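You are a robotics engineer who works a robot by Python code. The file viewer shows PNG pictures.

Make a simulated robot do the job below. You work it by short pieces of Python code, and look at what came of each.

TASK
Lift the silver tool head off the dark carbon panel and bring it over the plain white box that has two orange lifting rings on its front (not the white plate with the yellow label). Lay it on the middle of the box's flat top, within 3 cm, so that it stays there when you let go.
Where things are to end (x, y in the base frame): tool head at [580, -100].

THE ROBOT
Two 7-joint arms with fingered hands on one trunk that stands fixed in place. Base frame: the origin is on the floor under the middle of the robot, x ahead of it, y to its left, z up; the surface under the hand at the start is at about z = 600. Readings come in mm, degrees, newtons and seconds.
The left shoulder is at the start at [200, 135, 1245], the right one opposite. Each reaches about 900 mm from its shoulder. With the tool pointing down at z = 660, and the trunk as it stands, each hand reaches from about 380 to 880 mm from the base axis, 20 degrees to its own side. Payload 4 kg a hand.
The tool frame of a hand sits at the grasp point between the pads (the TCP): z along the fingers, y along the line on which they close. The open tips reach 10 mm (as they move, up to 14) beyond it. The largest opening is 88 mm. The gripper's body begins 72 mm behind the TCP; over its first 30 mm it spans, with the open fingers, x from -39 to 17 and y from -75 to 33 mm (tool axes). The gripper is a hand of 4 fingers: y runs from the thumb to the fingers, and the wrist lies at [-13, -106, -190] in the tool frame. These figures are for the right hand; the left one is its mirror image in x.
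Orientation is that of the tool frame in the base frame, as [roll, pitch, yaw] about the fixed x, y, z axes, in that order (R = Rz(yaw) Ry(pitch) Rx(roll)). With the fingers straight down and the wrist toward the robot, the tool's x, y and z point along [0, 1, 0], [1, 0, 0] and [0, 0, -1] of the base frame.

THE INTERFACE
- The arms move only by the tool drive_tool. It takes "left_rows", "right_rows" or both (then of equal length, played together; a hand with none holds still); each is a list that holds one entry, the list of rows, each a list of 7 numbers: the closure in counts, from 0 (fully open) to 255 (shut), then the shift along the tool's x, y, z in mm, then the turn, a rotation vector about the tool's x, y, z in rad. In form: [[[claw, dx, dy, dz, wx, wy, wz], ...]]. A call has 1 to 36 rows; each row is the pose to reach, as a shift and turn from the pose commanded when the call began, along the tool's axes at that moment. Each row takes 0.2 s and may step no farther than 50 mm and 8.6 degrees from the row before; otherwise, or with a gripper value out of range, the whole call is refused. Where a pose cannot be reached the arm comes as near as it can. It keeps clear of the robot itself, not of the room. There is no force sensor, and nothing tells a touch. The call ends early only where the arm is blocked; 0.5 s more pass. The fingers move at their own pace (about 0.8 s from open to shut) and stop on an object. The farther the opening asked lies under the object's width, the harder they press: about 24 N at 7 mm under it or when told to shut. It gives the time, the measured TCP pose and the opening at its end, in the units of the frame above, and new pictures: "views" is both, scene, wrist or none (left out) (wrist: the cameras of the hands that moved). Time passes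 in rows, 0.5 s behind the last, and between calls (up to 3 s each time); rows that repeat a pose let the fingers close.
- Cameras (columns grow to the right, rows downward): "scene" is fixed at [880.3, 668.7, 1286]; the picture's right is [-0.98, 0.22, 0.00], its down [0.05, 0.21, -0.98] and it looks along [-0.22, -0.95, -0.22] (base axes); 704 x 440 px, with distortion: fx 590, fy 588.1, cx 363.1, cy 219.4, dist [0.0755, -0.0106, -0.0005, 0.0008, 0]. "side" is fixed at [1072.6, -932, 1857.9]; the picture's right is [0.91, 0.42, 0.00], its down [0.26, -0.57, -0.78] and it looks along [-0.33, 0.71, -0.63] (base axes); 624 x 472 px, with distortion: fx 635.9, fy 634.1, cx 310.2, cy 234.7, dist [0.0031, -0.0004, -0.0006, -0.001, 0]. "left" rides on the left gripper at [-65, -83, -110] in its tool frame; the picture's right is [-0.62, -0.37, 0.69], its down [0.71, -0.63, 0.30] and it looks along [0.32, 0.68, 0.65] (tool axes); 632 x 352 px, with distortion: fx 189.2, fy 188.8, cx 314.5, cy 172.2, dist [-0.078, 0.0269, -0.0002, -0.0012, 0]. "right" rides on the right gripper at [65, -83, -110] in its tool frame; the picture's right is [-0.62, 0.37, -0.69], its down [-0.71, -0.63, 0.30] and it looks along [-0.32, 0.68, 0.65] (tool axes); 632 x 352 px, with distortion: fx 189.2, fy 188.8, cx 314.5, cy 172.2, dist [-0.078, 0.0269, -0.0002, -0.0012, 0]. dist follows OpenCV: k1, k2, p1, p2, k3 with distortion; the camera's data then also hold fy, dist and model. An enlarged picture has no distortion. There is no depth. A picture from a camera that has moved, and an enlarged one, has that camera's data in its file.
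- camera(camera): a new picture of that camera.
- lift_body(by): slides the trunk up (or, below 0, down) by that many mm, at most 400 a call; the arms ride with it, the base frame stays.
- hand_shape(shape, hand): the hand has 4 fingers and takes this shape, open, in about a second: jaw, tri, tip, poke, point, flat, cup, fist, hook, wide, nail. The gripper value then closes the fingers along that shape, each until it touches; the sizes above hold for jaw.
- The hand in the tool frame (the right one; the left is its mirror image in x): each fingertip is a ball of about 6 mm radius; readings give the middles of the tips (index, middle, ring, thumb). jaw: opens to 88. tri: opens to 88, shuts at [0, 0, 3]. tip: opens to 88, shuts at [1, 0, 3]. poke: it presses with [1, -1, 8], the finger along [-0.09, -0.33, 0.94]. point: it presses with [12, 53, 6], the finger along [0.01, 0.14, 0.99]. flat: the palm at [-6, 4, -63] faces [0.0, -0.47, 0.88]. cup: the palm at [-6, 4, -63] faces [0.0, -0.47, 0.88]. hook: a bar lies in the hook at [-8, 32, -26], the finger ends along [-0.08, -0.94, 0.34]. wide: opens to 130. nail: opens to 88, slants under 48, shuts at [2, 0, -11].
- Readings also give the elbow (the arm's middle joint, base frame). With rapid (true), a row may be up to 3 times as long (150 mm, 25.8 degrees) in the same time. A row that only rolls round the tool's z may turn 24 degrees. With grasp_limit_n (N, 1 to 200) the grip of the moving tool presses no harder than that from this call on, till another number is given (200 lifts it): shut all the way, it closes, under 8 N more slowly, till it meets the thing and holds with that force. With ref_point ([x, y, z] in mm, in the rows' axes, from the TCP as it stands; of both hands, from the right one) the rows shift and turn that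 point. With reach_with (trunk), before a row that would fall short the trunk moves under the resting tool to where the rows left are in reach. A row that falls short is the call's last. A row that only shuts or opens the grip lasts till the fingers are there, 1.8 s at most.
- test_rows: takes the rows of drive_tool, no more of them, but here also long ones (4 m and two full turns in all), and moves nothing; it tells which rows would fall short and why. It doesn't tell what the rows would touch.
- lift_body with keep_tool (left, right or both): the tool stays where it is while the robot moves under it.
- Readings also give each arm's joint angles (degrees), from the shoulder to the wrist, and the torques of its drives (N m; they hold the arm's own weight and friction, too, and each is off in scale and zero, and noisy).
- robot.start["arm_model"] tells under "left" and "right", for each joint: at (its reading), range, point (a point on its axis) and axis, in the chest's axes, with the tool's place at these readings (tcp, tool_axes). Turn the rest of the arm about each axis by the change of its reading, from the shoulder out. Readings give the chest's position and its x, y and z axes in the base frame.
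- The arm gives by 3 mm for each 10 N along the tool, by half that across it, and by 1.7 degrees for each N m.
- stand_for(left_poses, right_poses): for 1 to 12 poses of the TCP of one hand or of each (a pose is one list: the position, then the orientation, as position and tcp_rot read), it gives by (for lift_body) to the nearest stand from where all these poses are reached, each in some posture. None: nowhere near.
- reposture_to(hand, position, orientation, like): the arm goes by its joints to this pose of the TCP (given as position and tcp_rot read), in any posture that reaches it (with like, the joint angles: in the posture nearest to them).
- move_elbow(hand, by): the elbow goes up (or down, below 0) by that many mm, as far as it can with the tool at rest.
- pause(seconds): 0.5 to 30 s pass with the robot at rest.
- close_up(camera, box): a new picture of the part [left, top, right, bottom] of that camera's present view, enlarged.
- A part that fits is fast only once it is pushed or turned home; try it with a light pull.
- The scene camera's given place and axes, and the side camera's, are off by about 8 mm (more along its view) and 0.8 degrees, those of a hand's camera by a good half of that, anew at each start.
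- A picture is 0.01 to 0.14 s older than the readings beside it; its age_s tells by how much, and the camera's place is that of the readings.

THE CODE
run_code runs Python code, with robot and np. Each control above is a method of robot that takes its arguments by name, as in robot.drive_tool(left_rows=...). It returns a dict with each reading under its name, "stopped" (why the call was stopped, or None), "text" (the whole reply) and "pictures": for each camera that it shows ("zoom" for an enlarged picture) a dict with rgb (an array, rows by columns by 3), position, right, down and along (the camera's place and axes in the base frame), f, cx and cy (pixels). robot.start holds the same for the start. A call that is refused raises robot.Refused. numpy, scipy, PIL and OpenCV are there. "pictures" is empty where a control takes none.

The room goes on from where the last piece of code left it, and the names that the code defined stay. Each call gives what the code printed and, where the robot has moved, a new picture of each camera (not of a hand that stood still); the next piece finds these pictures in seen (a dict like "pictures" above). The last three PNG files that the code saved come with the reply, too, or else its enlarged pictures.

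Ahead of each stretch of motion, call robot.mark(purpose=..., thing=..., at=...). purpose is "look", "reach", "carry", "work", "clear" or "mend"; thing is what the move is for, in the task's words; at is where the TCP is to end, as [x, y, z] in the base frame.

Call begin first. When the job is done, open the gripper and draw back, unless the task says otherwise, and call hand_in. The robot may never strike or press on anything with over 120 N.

Request:
begin()

```text
The code runs in /workdir/runs/start0.
time: 0.0
left_position: [549.3, 123.9, 1191.8]
left_tcp_rot: [-179.8, 0.0, 90.1]
left_gripper_width: 87.6
left_shape: jaw
left_fingertips: [[-5.7, 49.7, 2.1], [9.4, 49.7, 2.9], [22.6, 50.3, -0.4], [-0.6, -49.2, 0.5]]
left_joint angles: [-3.0, -4.0, -3.3, 144.9, -0.1, 2.1, -0.3]
left_joint torques: [-0.17, -5.43, 0.1, -5.13, 0.02, -0.48, 0.01]
left_elbow: [210.5, 138.1, 1604.6]
right_position: [482.1, -344.3, 1221.9]
right_tcp_rot: [-179.9, 0.0, 90.0]
right_gripper_width: 87.4
right_shape: jaw
right_fingertips: [[5.2, 48.3, 0.7], [-8.5, 50.5, 2.7], [-22.9, 50.3, 0.1], [-0.1, -49.9, 0.9]]
right_joint angles: [43.5, -1.8, -8.2, 135.5, 55.6, 34.6, -95.7]
right_joint torques: [-0.11, -6.19, -0.15, -5.13, 0.33, 0.19, 0.01]
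right_elbow: [215.9, -157.0, 1605.9]
trunk travel left (down, up): [-700.0, 70.0]
chest position: [201.6, 0.9, 1244.3]
chest axes: [[1.0, -0.0002, -0.0011], [0.0002, 1.0, 0.0001], [0.0011, -0.0001, 1.0]]
at 0 s; pictures: scene, right, left, side
```

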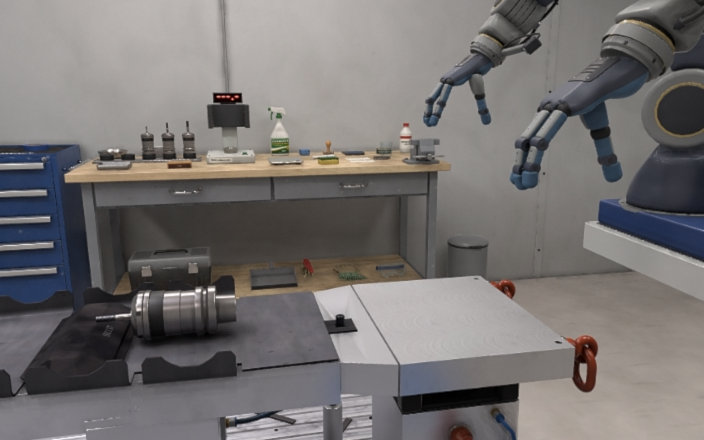

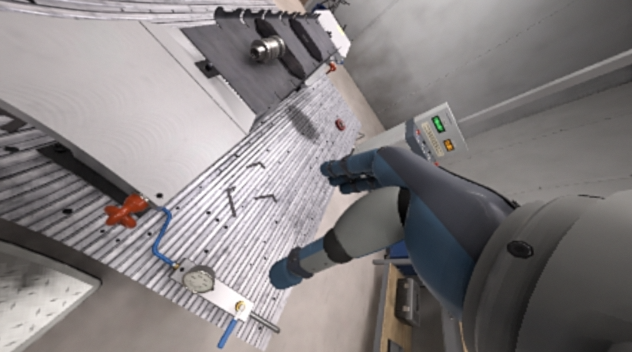

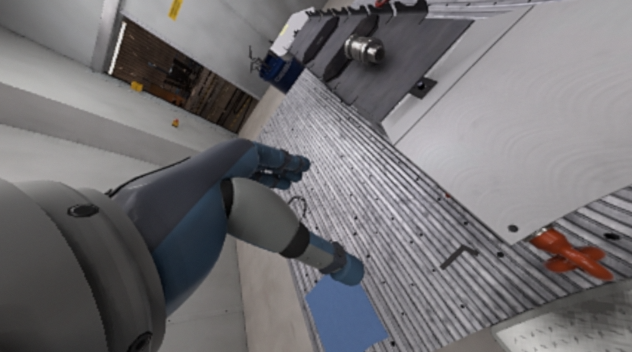

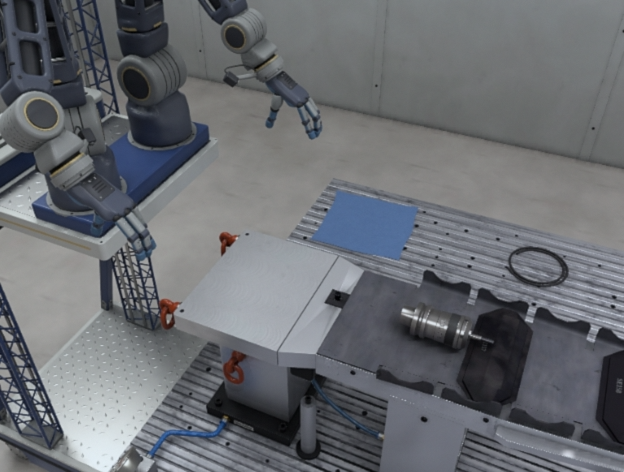

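```python
import json
from PIL import Image
print({k:(v if k not in('pictures','text') else None) for k,v in robot.start.items()})
for k,p in robot.start['pictures'].items():
    print(k,{a:b for a,b in p.items() if a!='rgb'})
Z={}
Z['s1']=robot.close_up(camera='scene',box=[80,260,260,372])['pictures']['zoom']
Z['d1']=robot.close_up(camera='side',box=[385,280,505,370])['pictures']['zoom']
for k in Z:
    print(k,Z[k]['rgb'].shape,{a:b for a,b in Z[k].items() if a!='rgb'})
    Image.fromarray(Z[k]['rgb']).save(k+'.png')
```

```text
{'stopped': None, 'text': None, 'time': 0.0, 'left_position': [549.3, 123.9, 1191.8], 'left_tcp_rot': [-179.8, 0.0, 90.1], 'left_gripper_width': 87.6, 'left_shape': 'jaw', 'left_fingertips': [[-5.7, 49.7, 2.1], [9.4, 49.7, 2.9], [22.6, 50.3, -0.4], [-0.6, -49.2, 0.5]], 'left_joint angles': [-3.0, -4.0, -3.3, 144.9, -0.1, 2.1, -0.3], 'left_joint torques': [-0.17, -5.43, 0.1, -5.13, 0.02, -0.48, 0.01], 'left_elbow': [210.5, 138.1, 1604.6], 'right_position': [482.1, -344.3, 1221.9], 'right_tcp_rot': [-179.9, 0.0, 90.0], 'right_gripper_width': 87.4, 'right_shape': 'jaw', 'right_fingertips': [[5.2, 48.3, 0.7], [-8.5, 50.5, 2.7], [-22.9, 50.3, 0.1], [-0.1, -49.9, 0.9]], 'right_joint angles': [43.5, -1.8, -8.2, 135.5, 55.6, 34.6, -95.7], 'right_joint torques': [-0.11, -6.19, -0.15, -5.13, 0.33, 0.19, 0.01], 'right_elbow': [215.9, -157.0, 1605.9], 'trunk travel left (down, up)': [-700.0, 70.0], 'chest position': [201.6, 0.9, 1244.3], 'chest axes': [[1.0, -0.0002, -0.0011], [0.0002, 1.0, 0.0001], [0.0011, -0.0001, 1.0]], 'pictures': None, 'arm_model': {'left': {'at': [-2.98, -3.98, -3.28, 144.88, -0.09, 2.09, -0.29], 'range': [[-124.0, 124.0], [-84.0, 118.0], [-147.0, 147.0], [2.0, 147.0], [-164.0, 164.0], [-115.0, 115.0], [-172.0, 172.0]], 'point': [[-1.2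, 135.1, -149.5], [-1.3, 135.2, 0.5], [-8.9, 135.6, 108.3], [10.2, 136.7, 362.6], [103.5, 136.9, 306.6], [240.7, 136.9, 138.1], [282.9, 136.9, 82.3]], 'axis': [[-0.0011, 0.0001, 1.0], [0.052, 0.9986, -0.0001], [0.0704, -0.0037, -0.9975], [-0.0051, 1.0, -0.0041], [-0.6314, 0.0, 0.7754], [-0.0038, 1.0, -0.0031], [-0.6027, 0.0002, 0.798]], 'slides': [False, False, False, False, False, False, False], 'tcp': [346.9, 124.3, -51.6], 'tool_axes': [[0.0002, 1.0, 0.0], [1.0, -0.0002, 0.0011], [0.0011, 0.0, -1.0]]}, 'right': {'at': [43.53, -1.8, -8.18, 135.53, 55.63, 34.6, -95.72], 'range': [[-124.0, 124.0], [-84.0, 118.0], [-147.0, 147.0], [2.0, 147.0], [-164.0, 164.0], [-115.0, 115.0], [-172.0, 172.0]], 'point': [[-1.2, -134.9, -149.5], [-1.3, -134.8, 0.5], [-3.9, -132.5, 108.6], [13.0, -156.0, 361.9], [74.8, -234.0, 318.0], [172.8, -356.8, 167.8], [215.0, -356.8, 112.0]], 'axis': [[0.0011, -0.0001, -1.0], [0.6887, 0.725, 0.0006], [-0.0239, 0.0218, 0.9995], [0.7849, 0.6196, 0.0052], [0.4508, -0.5652, -0.6909], [0.794, -0.0997, 0.5996], [0.6026, -0.0002, -0.798]], 'slides': [False, False, False, False, False, False, False], 'tcp': [278.9, -344.3, -21.9], 'tool_axes': [[0.0002, 1.0, -0.0001], [1.0, -0.0002, 0.001], [0.001, -0.0001, -1.0]]}}}
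scene {'position': array([ 880.3,  668.7, 1286. ]), 'right': array([-0.9754,  0.2204,  0.    ]), 'down': array([ 0.0482,  0.2132, -0.9758]), 'along': array([-0.2151, -0.9518, -0.2186]), 'f': 590.0, 'cx': 363.1, 'cy': 219.4, 'fy': 588.1, 'dist': array([ 0.0755, -0.0106, -0.0005,  0.0008,  0.    ]), 'model': 'radial', 'age_s': 0.057}
right {'position': array([ 400. , -279.5, 1331.9]), 'right': array([ 0.3701, -0.6206,  0.6913]), 'down': array([-0.6306, -0.7142, -0.3036]), 'along': array([ 0.6822, -0.3236, -0.6557]), 'f': 189.2, 'cx': 314.5, 'cy': 172.2, 'fy': 188.8, 'dist': array([-0.078 ,  0.0269, -0.0002, -0.0012,  0.    ]), 'model': 'radial', 'age_s': 0.043}
left {'position': array([ 468.2,   58.2, 1301.4]), 'right': array([-0.3685, -0.62  , -0.6926]), 'down': array([-0.6303,  0.7144, -0.304 ]), 'along': array([ 0.6833,  0.3245, -0.654 ]), 'f': 189.2, 'cx': 314.5, 'cy': 172.2, 'fy': 188.8, 'dist': array([-0.078 ,  0.0269, -0.0002, -0.0012,  0.    ]), 'model': 'radial', 'age_s': 0.048}
side {'position': array([1072.6, -932. , 1857.9]), 'right': array([0.9085, 0.4179, 0.    ]), 'down': array([ 0.2616, -0.5686, -0.7799]), 'along': array([-0.3259,  0.7085, -0.6259]), 'f': 635.9, 'cx': 310.2, 'cy': 234.7, 'fy': 634.1, 'dist': array([ 0.0031, -0.0004, -0.0006, -0.001 ,  0.    ]), 'model': 'radial', 'age_s': 0.092}
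s1 (442, 704, 3) {'position': array([ 880.3,  668.7, 1286. ]), 'right': array([-0.9754,  0.2204,  0.    ]), 'down': array([ 0.0482,  0.2132, -0.9758]), 'along': array([-0.2151, -0.9518, -0.2186]), 'f': 2326.5, 'cx': 1103.5, 'cy': -158.3, 'age_s': 0.057}
d1 (471, 624, 3) {'position': array([1072.6, -932. , 1857.9]), 'right': array([0.9085, 0.4179, 0.    ]), 'down': array([ 0.2616, -0.5686, -0.7799]), 'along': array([-0.3259,  0.7085, -0.6259]), 'f': 3301.5, 'cx': -388.5, 'cy': -235.1, 'age_s': 0.092}
at 0 s; pictures: s1.png, d1.png
```

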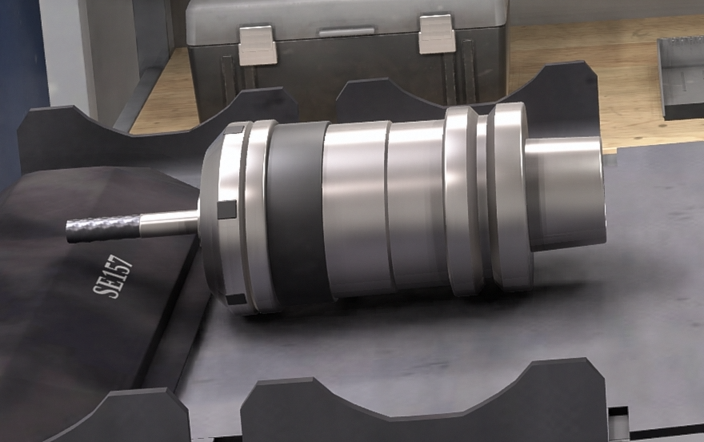

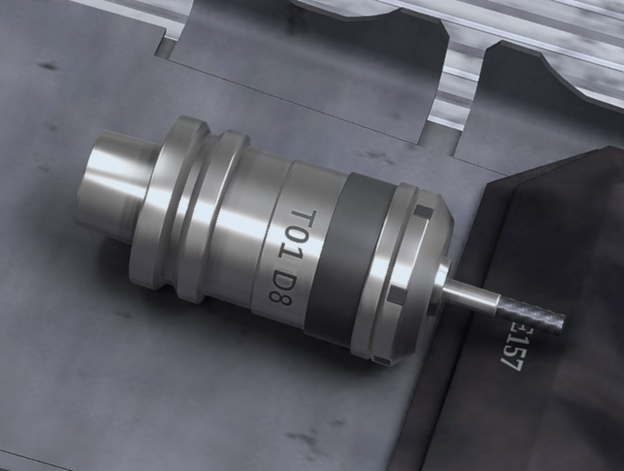

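```python
import cv2
def ray(p,u,v):
    if 'dist' in p and p.get('dist') is not None:
        K=np.array([[p['f'],0,p['cx']],[0,p.get('fy',p['f']),p['cy']],[0,0,1]])
        x,y=cv2.undistortPoints(np.array([[[u,v]]],float),K,np.array(p['dist']))[0,0]
    else:
        x,y=(u-p['cx'])/p['f'],(v-p['cy'])/p['f']
    d=np.array(p['along'])+x*np.array(p['right'])+y*np.array(p['down'])
    return np.array(p['position'],float),d/np.linalg.norm(d)
def tri(*obs):
    A=np.zeros((3,3));b=np.zeros(3);rs=[ray(*o) for o in obs]
    for o,d in rs:
        M=np.eye(3)-np.outer(d,d);A+=M;b+=M@o
    X=np.linalg.solve(A,b)
    return X.round(1),[round(float(np.linalg.norm(np.cross(X-o,d))),1) for o,d in rs]
def proj(p,X):
    X=np.array(X,float)-p['position']
    c=np.array([X@p['right'],X@p['down'],X@p['along']])
    if p.get('dist') is not None:
        K=np.array([[p['f'],0,p['cx']],[0,p.get('fy',p['f']),p['cy']],[0,0,1]])
        return cv2.projectPoints(c[None],np.zeros(3),np.zeros(3),K,np.array(p['dist']))[0][0,0]
    return np.array([p['cx']+p['f']*c[0]/c[2],p['cy']+p['f']*c[1]/c[2]])
def onz(p,u,v,z):
    o,d=ray(p,u,v);return (o+d*(z-o[2])/d[2]).round(1)
print('tip',tri((Z['s1'],67,231),(Z['d1'],563,325)))
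print('flute start',tri((Z['s1'],141,225),(Z['d1'],498,305)))
print('back',tri((Z['s1'],605,191),(Z['d1'],90,178)))
Z['s2']=robot.close_up(camera='scene',box=[300,250,620,440])['pictures']['zoom']
Z['d2']=robot.close_up(camera='side',box=[150,215,380,390])['pictures']['zoom']
for k in ['s2','d2']:
    Image.fromarray(Z[k]['rgb']).save(k+'.png')
```

```text
tip (array([1051.4,  -99.6,  996.6]), [1.2, 1.2])
flute start (array([1028.9,  -99.9,  996.6]), [1.1, 1.1])
back (array([ 880.7, -100.3,  995.7]), [0.5, 0.5])
at 0 s; pictures: s2.png, d2.png
```

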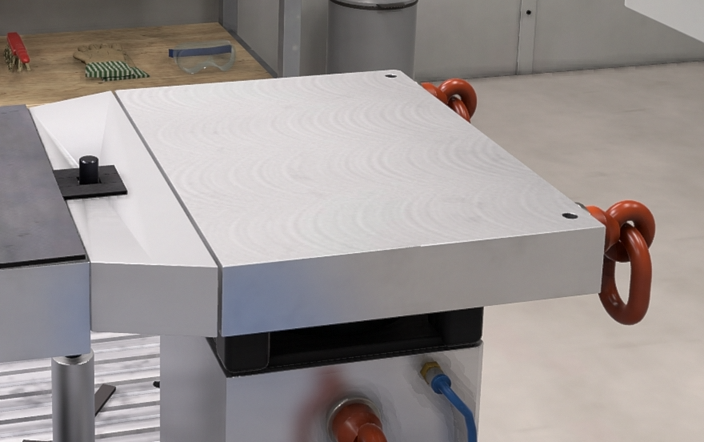

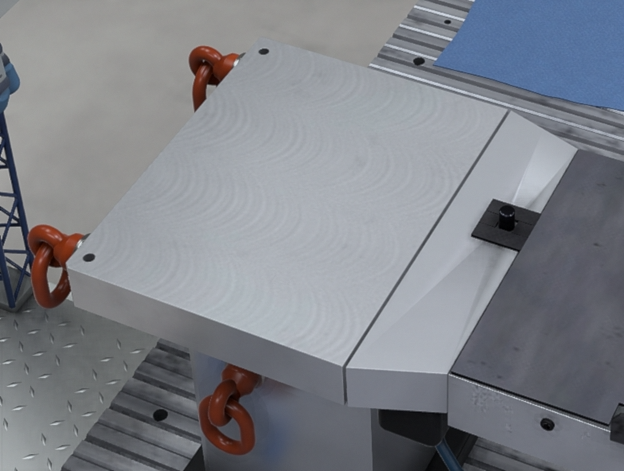

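```python
S,D=Z['s2'],Z['d2']
for n,a,b in [('near+y',(605,226),(257,38)),('far+y',(220,266),(508,111)),('near-y',(399,69),(66,263)),('far-y',(113,91),(344,367)),('hole+',(570,215),(264,51)),('hole-',(391,76),(90,257)),('panel+y',(88,258),(578,150)),('panel-y',(27,104),(449,372)),('pin top',(88,158),(507,209))]:
    print(n,tri((S,*a),(D,*b)))
# silhouette radii
def dist_axis(p,u,v,A=np.array([880.7,-100.3,995.7]),B=np.array([1051.4,-99.6,996.6])):
    o,d=ray(p,u,v);a=(B-A)/np.linalg.norm(B-A)
    n=np.cross(d,a);n/=np.linalg.norm(n)
    t=np.linalg.lstsq(np.c_[a,-d],o-A,rcond=None)[0]
    return round(float((o-A)@n),1),round(float((A+a*t[0])[0]),1)
for n,u,v in [('flange top',510,102),('flange bot',515,293),('flange2 top',458,106),('fl2 bot',465,296),('body top',400,121),('body bot',410,290),('body top',330,123),('body bot',340,298),('dark top',290,123),('dark bot',300,303),('nut top',260,120),('nut bot',265,313),('nut top',235,121),('nut bot',240,315),('shank top',570,137),('shank bot',570,247)]:
    print(n,dist_axis(Z['s1'],u,v))
for n,u,v in [('flange top',193,116),('flange bot',146,288),('flange2 top',238,131),('fl2 bot',190,302),('body top',290,160),('body bot',250,313),('dark top',380,178),('dark bot',330,340),('nut top',415,184),('nut bot',375,362),('shank top',130,135),('shank bot',105,233)]:
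    print(n,dist_axis(Z['d1'],u,v))
```

```text
near+y (array([461.8,  39. , 960.9]), [0.4, 0.4])
far+y (array([693. ,  39.6, 961.5]), [0.9, 0.9])
near-y (array([ 464.6, -250.9,  962.9]), [1.5, 1.5])
far-y (array([ 693.3, -253.8,  961.7]), [0.6, 0.6])
hole+ (array([476.4,  24.7, 962.5]), [0.1, 0.1])
hole- (array([ 476.7, -238.1,  962.2]), [1.4, 1.4])
panel+y (array([761.5,  17.7, 963.1]), [0.9, 0.9])
panel-y (array([ 761.6, -230.5,  964.9]), [0.4, 0.4])
pin top (array([742.8, -82.8, 980. ]), [0.7, 0.7])
flange top (32.3, 911.4)
flange bot (-31.7, 912.3)
flange2 top (32.1, 928.5)
fl2 bot (-31.3, 928.5)
body top (28.4, 947.5)
body bot (-27.9, 946.2)
body top (29.3, 970.0)
body bot (-28.6, 968.5)
dark top (30.2, 982.7)
dark bot (-29.1, 981.1)
nut top (31.9, 992.1)
nut bot (-31.4, 992.1)
nut top (32.1, 1000.0)
nut bot (-31.4, 999.9)
shank top (19.1, 892.0)
shank bot (-18.0, 893.6)
flange top (-32.1, 909.4)
flange bot (31.5, 910.5)
flange2 top (-31.6, 926.1)
fl2 bot (31.5, 926.7)
body top (-27.0, 946.4)
body bot (28.8, 947.8)
dark top (-30.1, 977.9)
dark bot (29.3, 976.8)
nut top (-31.6, 989.9)
nut bot (31.8, 993.5)
shank top (-19.0, 889.6)
shank bot (17.2, 890.9)
at 0 s; pictures: none, as the robot has not moved
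```

```python
from scipy.spatial.transform import Rotation as Rot
st=robot.start
def Rof(rpy): return Rot.from_euler('xyz',rpy,degrees=True).as_matrix()
Z['s3']=robot.close_up(camera='scene',box=[490,60,690,200])['pictures']['zoom']
Z['s4']=robot.close_up(camera='scene',box=[400,20,560,140])['pictures']['zoom']
Z['d3']=robot.close_up(camera='side',box=[220,55,340,150])['pictures']['zoom']
Z['d4']=robot.close_up(camera='side',box=[65,175,185,270])['pictures']['zoom']
def tipsw(r,h):
    return np.array(r[h+'_position'])+np.array(r[h+'_fingertips'])@Rof(r[h+'_tcp_rot']).T
def draw(p,pts,col=(255,0,0),img=None,rad=2):
    im=p['rgb'].copy() if img is None else img
    for X in pts:
        u,v=proj(p,X); cv2.circle(im,(int(round(u)),int(round(v))),rad,col,-1)
    return im
a=draw(Z['s3'],tipsw(st,'left'));b=draw(Z['s4'],tipsw(st,'right'));c=draw(Z['d3'],tipsw(st,'left'));d=draw(Z['d4'],tipsw(st,'right'))
Image.fromarray(a).save('a.png');Image.fromarray(b).save('b.png')
h=min(c.shape[0],d.shape[0])
Image.fromarray(np.hstack([c[:h],d[:h]])).save('c.png')
for k,hh in [('s3','left'),('s4','right'),('d3','left'),('d4','right')]:
    print(k,Z[k]['rgb'].shape,Z[k]['f'],[proj(Z[k],X).round(1).tolist() for X in tipsw(st,hh)])
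```

```text
s3 (442, 704, 3) 1868.8 [[119.1, 388.0], [141.1, 397.9], [160.1, 394.3], [400.1, 374.1]]
s4 (442, 704, 3) 2183.0 [[172.0, 382.5], [158.3, 385.0], [149.4, 377.9], [358.1, 379.2]]
d3 (471, 624, 3) 3146.5 [[481.7, 413.7], [496.4, 398.9], [510.5, 378.1], [276.7, 355.6]]
d4 (471, 624, 3) 3143.8 [[453.0, 351.6], [434.0, 383.8], [404.4, 404.5], [193.6, 280.5]]
at 0 s; pictures: a.png, b.png, c.png
```

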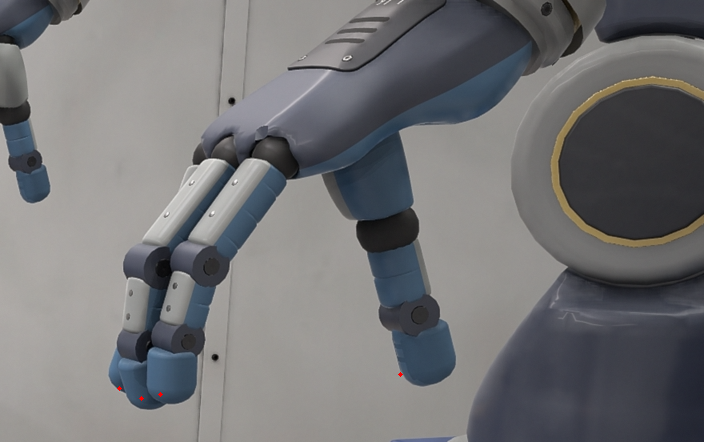

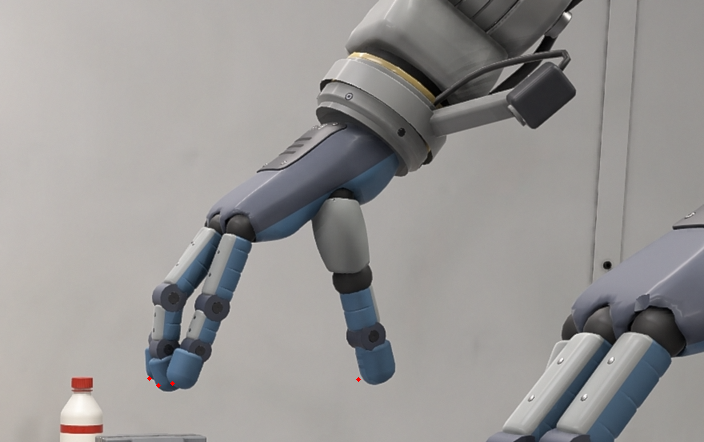

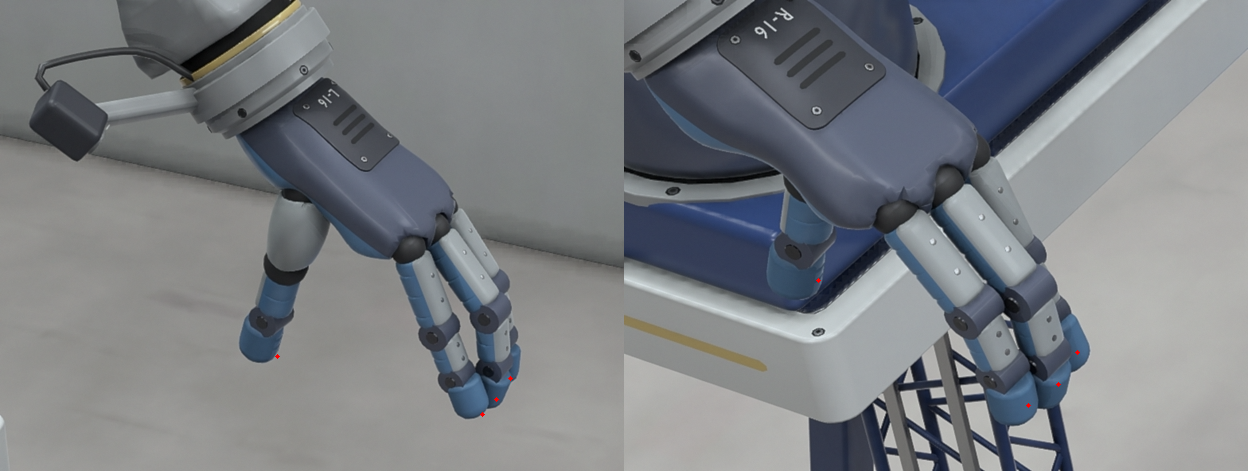

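```python
def graspR(theta,sy,yaw=0):
    t=np.radians(theta)
    z=np.array([np.sin(t),0,-np.cos(t)]);y=np.array([0,sy,0.]);x=np.cross(y,z)
    return Rot.from_euler('z',yaw,degrees=True).as_matrix()@np.c_[x,y,z]
def rpy(R): return Rot.from_matrix(R).as_euler('xyz',degrees=True).round(2).tolist()
for hand in ['right','left']:
  for sy in [1,-1]:
    for th in [15,20,25,30,35,40,45]:
        R=graspR(th,sy)
        poses=[[958,-100,988]+rpy(R),[958,-100,1050]+rpy(R),[580,-100,1040]+rpy(R),[580,-100,986]+rpy(R)]
        try:
            r=robot.stand_for(**{hand+'_poses':poses})
            print(hand,sy,th,r['text'].replace('\n',' | ')[:200])
        except Exception as e: print(hand,sy,th,'ERR',e)
Z['r1']=robot.close_up(camera='right',box=[225,20,315,80])['pictures']['zoom']
Z['l1']=robot.close_up(camera='left',box=[320,20,410,80])['pictures']['zoom']
ax=[[880.7,-100.3,995.7],[1012,-99.8,996.3],[1051.4,-99.6,996.6]]
Image.fromarray(draw(Z['r1'],ax)).save('a.png');Image.fromarray(draw(Z['l1'],ax)).save('b.png')
```

```text
right 1 15 by: None
right 1 20 by: None
right 1 25 by: None
right 1 30 by: None
right 1 35 by: None
right 1 40 by: None
right 1 45 by: 0.0
right -1 15 by: None
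right -1 20 by: None
right -1 25 by: None
right -1 30 by: None
right -1 35 by: None
right -1 40 by: -100.0
right -1 45 by: -100.0
left 1 15 by: None
left 1 20 by: None
left 1 25 by: None
left 1 30 by: None
left 1 35 by: None
left 1 40 by: None
left 1 45 by: None
left -1 15 by: None
left -1 20 by: None
left -1 25 by: None
left -1 30 by: None
left -1 35 by: None
left -1 40 by: None
left -1 45 by: -100.0
at 0 s; pictures: scene, side, a.png, b.png
```

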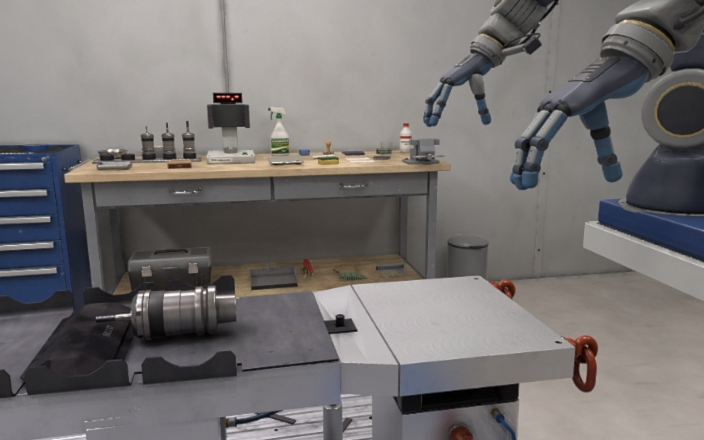

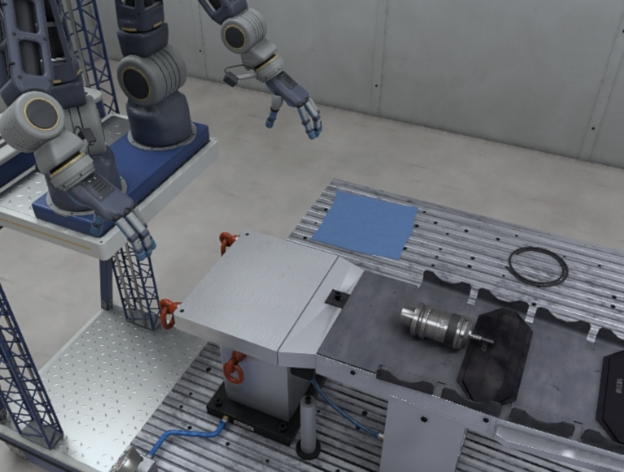

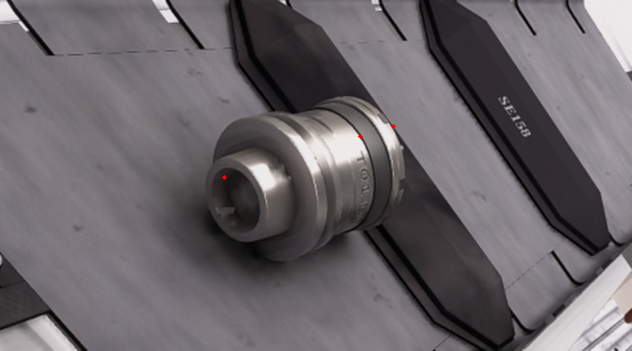

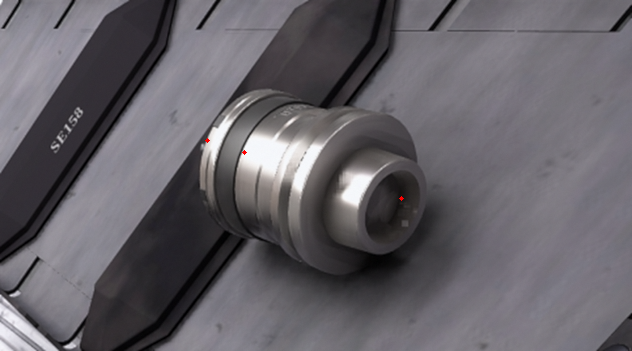

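```python
print('hand cams',tri((Z['r1'],236,202),(Z['l1'],393,208)))
print('all',tri((Z['r1'],236,202),(Z['l1'],393,208),(Z['s1'],605,191),(Z['d1'],90,178)))
print('r on z996',onz(Z['r1'],236,202,996),'l',onz(Z['l1'],393,208,996))
for hand in ['right']:
  for sy in [1,-1]:
    for th in [25,30,35,38,40,42,45,50]:
        R=graspR(th,sy)
        out=[]
        for poses in ([[958,-100,988]+rpy(R)],[[958,-100,988]+rpy(R),[950,-100,1015]+rpy(R)],[[580,-100,986]+rpy(R)],[[580,-100,1040]+rpy(R)]):
            r=robot.stand_for(**{hand+'_poses':poses}); out.append(r['by'])
        print(hand,sy,th,out)
```

```text
hand cams (array([ 901.7, -103.8,  978.7]), [1.0, 1.0])
all (array([ 882. , -102.7,  993.7]), [8.1, 6.1, 1.2, 3.6])
r on z996 [ 875.4 -112.8  996. ] l [880.1 -95.6 996. ]
right 1 25 [None, None, 0.0, 0.0]
right 1 30 [None, None, 0.0, 0.0]
right 1 35 [None, None, 0.0, 0.0]
right 1 38 [None, None, 0.0, 0.0]
right 1 40 [-100.0, -100.0, 0.0, 0.0]
right 1 42 [-100.0, -100.0, 0.0, 0.0]
right 1 45 [-100.0, -100.0, 0.0, 0.0]
right 1 50 [-100.0, -100.0, 0.0, -200.0]
right -1 25 [None, None, 0.0, 0.0]
right -1 30 [None, None, 0.0, 0.0]
right -1 35 [None, None, 0.0, 0.0]
right -1 38 [-100.0, -100.0, 0.0, 0.0]
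right -1 40 [-100.0, -100.0, 0.0, 0.0]
right -1 42 [-100.0, -100.0, 0.0, 0.0]
right -1 45 [-100.0, -100.0, 0.0, 0.0]
right -1 50 [-100.0, -100.0, 0.0, 0.0]
at 0 s; pictures: scene, side
```

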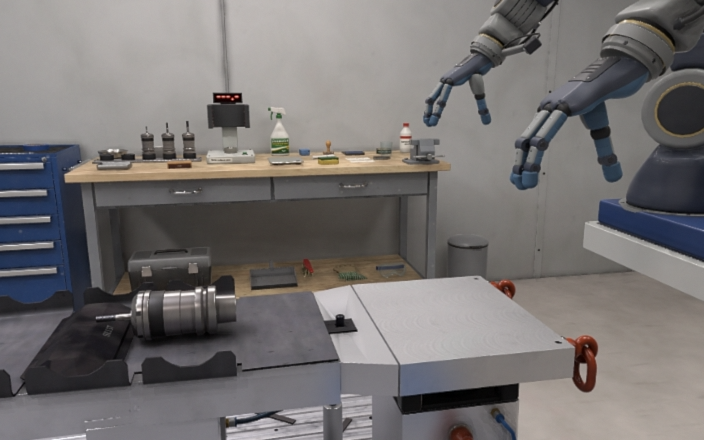

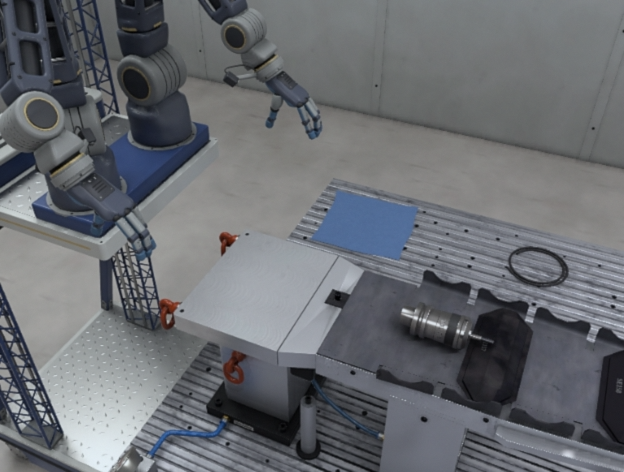

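```python
def intool(r,h,X): return (Rof(r[h+'_tcp_rot']).T@(np.array(X)-r[h+'_position'])).round(1)
def onplane_tool(p,u,v,r,h,x):
    o,d=ray(p,u,v);R=Rof(r[h+'_tcp_rot']);o=R.T@(o-r[h+'_position']);d=R.T@d
    return (o+d*(x-o[0])/d[0]).round(1)
print('right index (scene)')
for n,u,v,x in [('MCP',237,226,12),('PIP',213,305,14),('DIP',200,347,13),('tip',184,374,5),('palm',262,240,17),('palm2',310,220,17),('thCMC',342,195,0),('thMCP',352,278,0),('thIP',370,337,7),('thtip',376,370,0)]:
    print(n,onplane_tool(Z['s4'],u,v,st,'right',x))
print('left ring')
for n,u,v,x in [('MCP',275,158,28),('PIP',210,268,32),('DIP',187,340,30),('tip',172,381,23),('palm',300,175,35),('thMCP',387,230,0),('thIP',420,315,7),('thtip',427,362,0)]:
    print(n,onplane_tool(Z['s3'],u,v,st,'left',x))
Z['r2']=robot.close_up(camera='right',box=[250,100,530,320])['pictures']['zoom']
Image.fromarray(draw(Z['r2'],tipsw(st,'right'))).save('a.png')
Z['s5']=robot.close_up(camera='scene',box=[415,50,515,130])['pictures']['zoom']
Image.fromarray(draw(Z['s5'],tipsw(st,'right'))).save('b.png')
```

```text
right index (scene)
MCP [ 12.   20.1 -72.5]
PIP [ 14.   31.7 -35.9]
DIP [ 13.   37.3 -16.3]
tip [ 5.  42.2 -3.2]
palm [ 17.    9.2 -66. ]
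palm2 [ 17.  -14.6 -75.2]
thCMC [  0.  -37.6 -87.1]
thMCP [  0.  -44.5 -47.9]
thIP [  7.  -52.1 -19.8]
thtip [  0.  -59.2  -3.4]
left ring
MCP [ 28.   19.7 -72.2]
PIP [ 32.   41.3 -40. ]
DIP [ 30.   46.4 -18.1]
tip [23.  46.7 -4.5]
palm [ 35.   15.3 -67.4]
thMCP [  0.  -39.4 -47.3]
thIP [  7.  -49.4 -20.1]
thtip [  0.  -58.5  -3.3]
at 0 s; pictures: a.png, b.png
```

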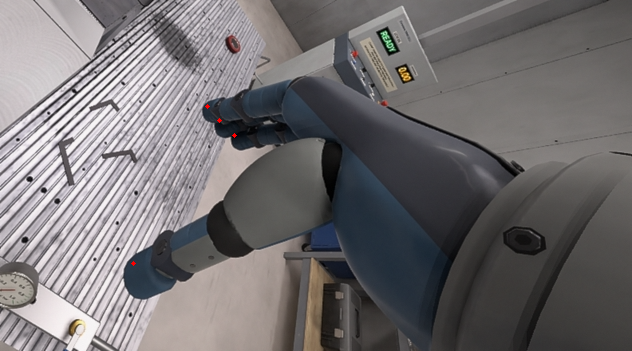

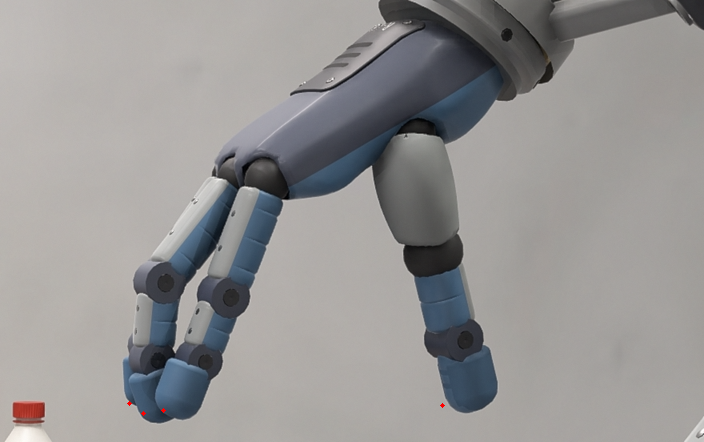

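```python
from scipy.optimize import least_squares
AM=st['arm_model']['right']
def fk(q,chest=np.array([201.6,0.9,1244.3]),allp=False):
    R=np.eye(3);t=np.zeros(3);pts=[]
    for i in range(7):
        a=np.array(AM['axis'][i]);a/=np.linalg.norm(a);p=np.array(AM['point'][i])
        pts.append(R@p+t+chest)
        Ri=Rot.from_rotvec(a*np.radians(q[i]-AM['at'][i])).as_matrix()
        t=R@(p-Ri@p)+t;R=R@Ri
    P=R@np.array(AM['tcp'])+t+chest;RR=R@np.array(AM['tool_axes']).T
    return (P,RR,pts) if allp else (P,RR)
q0=np.array(AM['at'])
for e in [2,5,10,15,20,25,30,35,40,50]:
    q=q0.copy();q[3]=e;P,R,pts=fk(q,allp=True);print(e,np.linalg.norm(pts[5]-pts[1]).round(1))
def make_rows(P0,R0,poses,claws):
    rows=[]
    for (P,R),c in zip(poses,claws):
        rows.append([float(c)]+(R0.T@(np.array(P)-P0)).round(2).tolist()+Rot.from_matrix(R0.T@R).as_rotvec().round(5).tolist())
    return rows
P0=np.array(st['right_position']);R0=Rof(st['right_tcp_rot'])
for th in [36,38,40,42,45]:
    R=graspR(th,1)
    r=robot.test_rows(right_rows=[make_rows(P0,R0,[([890,-100,1075],R),([957,-100,993],R)],[0,0])])
    print(th,r['text'])
```

```text
2 681.2
5 682.6
10 683.9
15 683.9
20 682.6
25 680.0
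30 676.1
35 670.9
40 664.5
50 647.8
36 every row is in reach
right fingertips at the last pose, as now bent (base frame): [[953.0, -51.0, 990.0], [965.0, -50.0, 997.0], [974.0, -50.0, 1008.0], [956.0, -150.0, 993.0]]
38 every row is in reach
right fingertips at the last pose, as now bent (base frame): [[953.0, -51.0, 990.0], [964.0, -50.0, 997.0], [974.0, -50.0, 1008.0], [956.0, -150.0, 993.0]]
40 every row is in reach
right fingertips at the last pose, as now bent (base frame): [[953.0, -51.0, 989.0], [964.0, -50.0, 998.0], [973.0, -50.0, 1009.0], [956.0, -150.0, 993.0]]
42 every row is in reach
right fingertips at the last pose, as now bent (base frame): [[953.0, -51.0, 989.0], [964.0, -50.0, 998.0], [973.0, -50.0, 1010.0], [956.0, -150.0, 993.0]]
45 every row is in reach
right fingertips at the last pose, as now bent (base frame): [[953.0, -51.0, 989.0], [964.0, -50.0, 998.0], [972.0, -50.0, 1010.0], [956.0, -150.0, 993.0]]
at 0 s; pictures: scene, side
```

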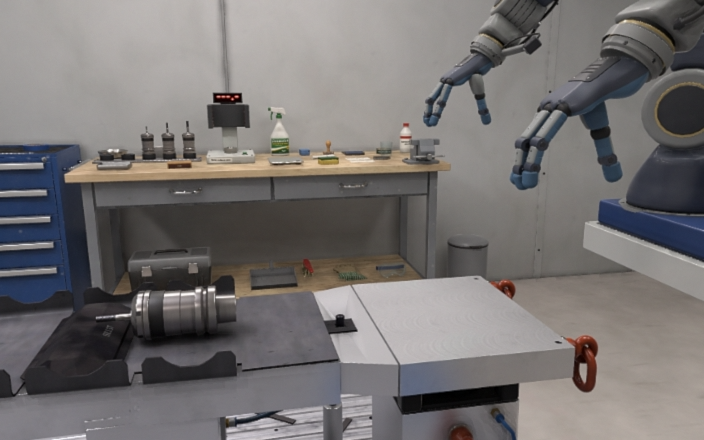

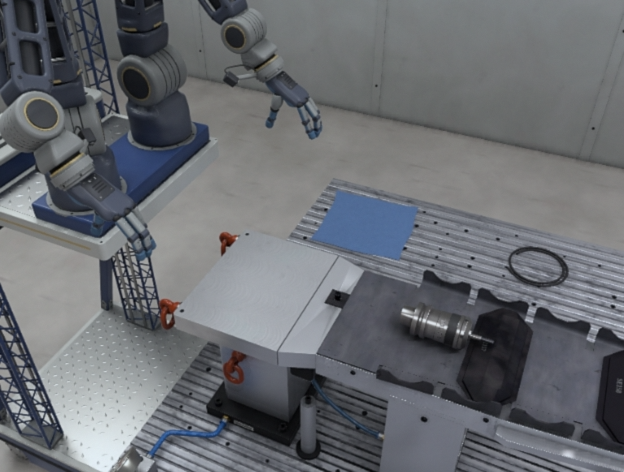

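```python
for th in [26,28,30,32,34,36,38]:
    R=graspR(th,1)
    path=[([905,-100,1070],R),([957,-100,993],R),([950,-100,1020],R),([900,-100,1060],R),([640,-100,1060],R),([580,-100,1020],R),([580,-100,991],R),([560,-100,1090],R)]
    r=robot.test_rows(right_rows=[make_rows(P0,R0,path,[0]*len(path))])
    w=np.array([957,-100,993])+R@np.array([-13,-106,-190])
    print(th,np.linalg.norm(w-[200,-134,1245]).round(),r['text'][:400])
print(r.keys())
```

```text
26 693.0 right hand would fall short: row 2 (row 2: the arm is stretched; short by 10.0 mm and 0.0 degrees; another posture of the arm reaches the last pose; with reach_with the robot looks for a place from which the rows are in reach)
right fingertips at the last pose, as now bent (base frame): [[555.0, -51.0, 1087.0], [568.0, -50.0, 1092.0], [579.0, -50.0, 1101.0], [559.0, -150.0, 1090.0]]
28 688.0 every row is in reach
right fingertips at the last pose, as now bent (base frame): [[555.0, -51.0, 1086.0], [568.0, -50.0, 1092.0], [579.0, -50.0, 1101.0], [559.0, -150.0, 1090.0]]
30 682.0 every row is in reach
right fingertips at the last pose, as now bent (base frame): [[555.0, -51.0, 1086.0], [568.0, -50.0, 1092.0], [578.0, -50.0, 1102.0], [559.0, -150.0, 1090.0]]
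32 676.0 every row is in reach
right fingertips at the last pose, as now bent (base frame): [[555.0, -51.0, 1086.0], [568.0, -50.0, 1093.0], [578.0, -50.0, 1103.0], [559.0, -150.0, 1090.0]]
34 671.0 every row is in reach
right fingertips at the last pose, as now bent (base frame): [[555.0, -51.0, 1086.0], [567.0, -50.0, 1093.0], [577.0, -50.0, 1103.0], [559.0, -150.0, 1090.0]]
36 666.0 every row is in reach
right fingertips at the last pose, as now bent (base frame): [[555.0, -51.0, 1086.0], [567.0, -50.0, 1093.0], [577.0, -50.0, 1104.0], [559.0, -150.0, 1090.0]]
38 661.0 right hand would fall short: row 8 (row 8: joint 4 at its end (1 is at the shoulder); short by 23.0 mm and 0.0 degrees; the last pose is in reach with the trunk moved by -100.0 mm; with reach_with the robot looks for a place from which the rows are in reach)
right fingertips at the last pose, as now bent (base frame): [[556.0, -51.0, 1086.0], [567.0, -50.0, 1094.0], [576.0, -50.0, 1105.0], [559.0,
dict_keys(['stopped', 'text', 'right hand would fall short', 'right fingertips at the last pose, as now bent (base frame)', 'pictures'])
at 0 s; pictures: scene, side
```

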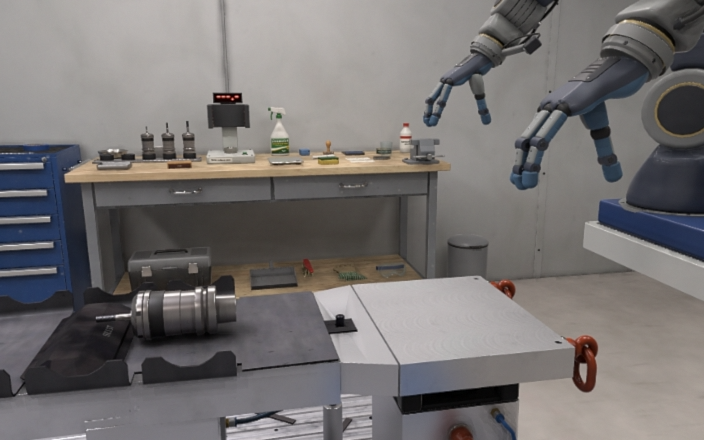

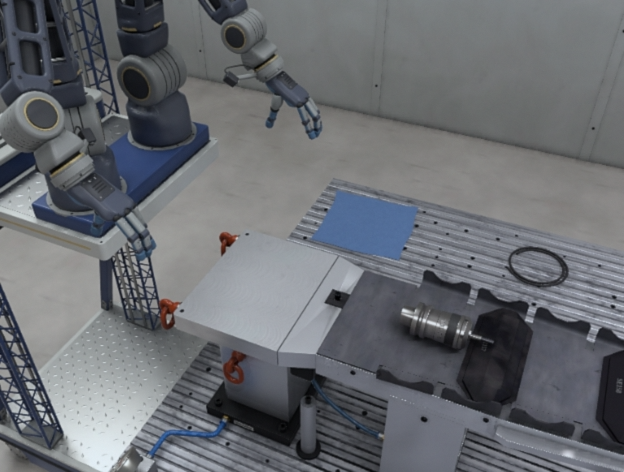

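```python
from scipy.spatial.transform import Slerp
TH=33;RG=graspR(TH,1);zt=RG[:,2]
def bez(C,n=400):
    from scipy.special import comb
    C=np.array(C,float);k=len(C)-1;t=np.linspace(0,1,n)[:,None]
    return sum(comb(k,i)*t**i*(1-t)**(k-i)*C[i] for i in range(k+1))
def along(curve,s):
    L=np.r_[0,np.cumsum(np.linalg.norm(np.diff(curve,axis=0),axis=1))];L/=L[-1]
    return np.c_[[np.interp(s,L,curve[:,i]) for i in range(3)]].T
def ease(n,a=0.25,b=0.3):
    t=(np.arange(n)+0.5)/n;v=np.minimum(1,np.minimum(t/a,(1-t)/b));v=np.sin(v*np.pi/2);s=np.cumsum(v);return s/s[-1]
def steps(rows):
    r=np.array([[0]*7]+rows,float);d=np.linalg.norm(np.diff(r[:,1:4],axis=0),axis=1)
    q=Rot.from_rotvec(r[:,4:]);a=np.degrees((q[:-1].inv()*q[1:]).magnitude());return d.max().round(1),a.max().round(1)
G=np.array([957,-100,993.]);PRE=G-80*zt
s=ease(17)
pts=along(bez([P0,P0+[130,110,0],PRE-110*zt+[0,-10,0],PRE]),s)
sl=Slerp([0,1],Rot.from_matrix([R0,RG]))
rows=make_rows(P0,R0,[(p,sl(min(1,x)).as_matrix()) for p,x in zip(pts,s)],[0]*len(s))
print(PRE,steps(rows));t=robot.test_rows(right_rows=[rows]);print(t['text'])
if 'every row is in reach' in t['text']:
    robot.mark(purpose='reach',thing='silver tool head',at=PRE.round().tolist())
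    r=robot.drive_tool(right_rows=[rows],views='both');print(r['text'])
    CP,CR=PRE.copy(),RG.copy()
```

```text
[ 913.4288772  -100.         1060.09364544] (np.float64(39.4), np.float64(6.9))
every row is in reach
right fingertips at the last pose, as now bent (base frame): [[909.0, -51.0, 1057.0], [921.0, -50.0, 1064.0], [931.0, -50.0, 1074.0], [912.0, -150.0, 1060.0]]
time: 4.6
left_position: [549.5, 124.1, 1192.0]
left_tcp_rot: [-179.8, 0.0, 90.1]
left_gripper_width: 87.6
left_shape: jaw
left_fingertips: [[-5.7, 49.7, 2.1], [9.4, 49.7, 2.9], [22.6, 50.3, -0.4], [-0.6, -49.2, 0.5]]
left_joint angles: [-2.9, -4.1, -3.2, 144.9, -0.1, 2.2, -0.3]
left_joint torques: [-0.04, -5.5, -0.11, -5.05, -0.02, -0.49, -0.01]
left_elbow: [210.9, 140.6, 1605.9]
right_position: [912.6, -101.6, 1058.9]
right_tcp_rot: [179.9, 33.0, 179.9]
right_gripper_width: 87.9
right_shape: jaw
right_fingertips: [[5.2, 48.3, 0.7], [-8.5, 50.5, 2.7], [-22.9, 50.3, 0.1], [-0.1, -49.9, 0.9]]
right_joint angles: [11.2, 63.0, 9.3, 61.9, 52.7, 43.6, -145.8]
right_joint torques: [-0.18, -21.42, 1.24, -5.45, 0.39, 0.32, 0.09]
right_elbow: [529.6, -196.3, 1373.7]
right joints allow a turn about the tool's z of: [30.0, -50.0]
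trunk travel left (down, up): [-700.0, 70.0]
chest position: [202.2, 0.6, 1244.2]
chest axes: [[1.0, 0.0, -0.0015], [0.0, 1.0, 0.0001], [0.0015, -0.0001, 1.0]]
at 5 s; pictures: scene, right, side
```

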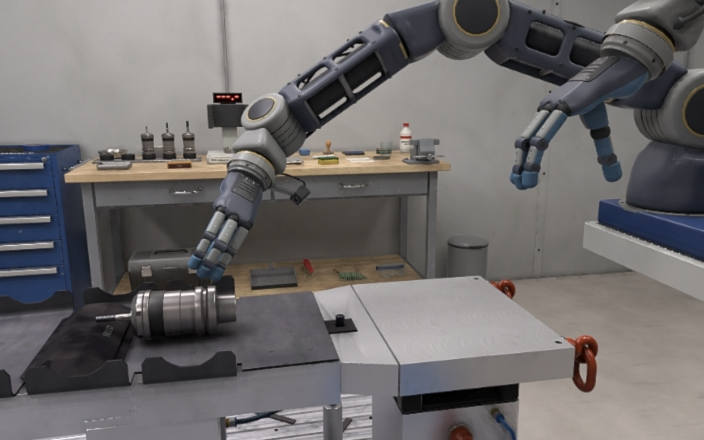

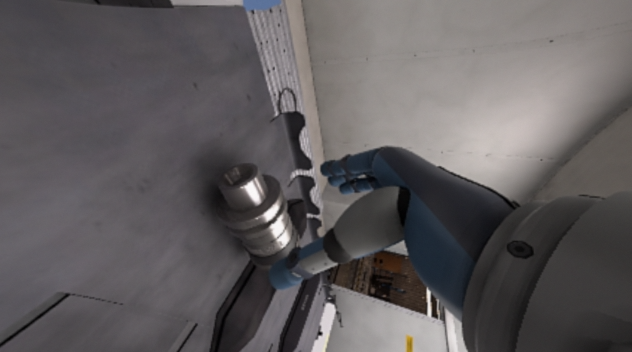

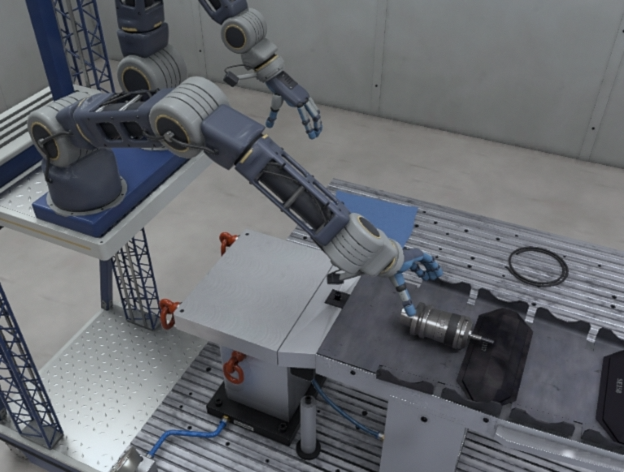

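```python
rpre=r
Z['s6']=robot.close_up(camera='scene',box=[110,220,290,350])['pictures']['zoom']
Z['d6']=robot.close_up(camera='side',box=[365,240,505,360])['pictures']['zoom']
Z['r6']=robot.close_up(camera='right',box=[170,140,400,300])['pictures']['zoom']
def model_pts(off=(0,0,0)):
    P=[]
    for x,rad in [(880.7,18),(905,31.6),(1003,31.6)]:
        for a in np.linspace(0,2*np.pi,36,endpoint=False):
            P.append([x+off[0],-100+off[1]+rad*np.cos(a),996+off[2]+rad*np.sin(a)])
    return P
for k,n in [('s6','a'),('d6','b'),('r6','c')]:
    im=draw(Z[k],tipsw(r,'right'));im=draw(Z[k],model_pts(),(0,255,0),im,1)
    Image.fromarray(im).resize((im.shape[1]*2,im.shape[0]*2),Image.LANCZOS).save(n+'.png')
    print(k,[(2*proj(Z[k],X)).round().tolist() for X in tipsw(r,'right')])
print(tipsw(r,'right').round(1))
```

```text
s6 [[777.0, 393.0], [703.0, 371.0], [639.0, 321.0], [765.0, 235.0]]
d6 [[568.0, 310.0], [625.0, 301.0], [675.0, 283.0], [462.0, 580.0]]
r6 [[800.0, 109.0], [831.0, 148.0], [874.0, 187.0], [599.0, 537.0]]
[[ 908.7  -53.3 1055.6]
 [ 921.2  -51.1 1061.3]
 [ 931.9  -51.3 1071.4]
 [ 913.1 -151.5 1058.1]]
at 5 s; pictures: a.png, b.png, c.png
```

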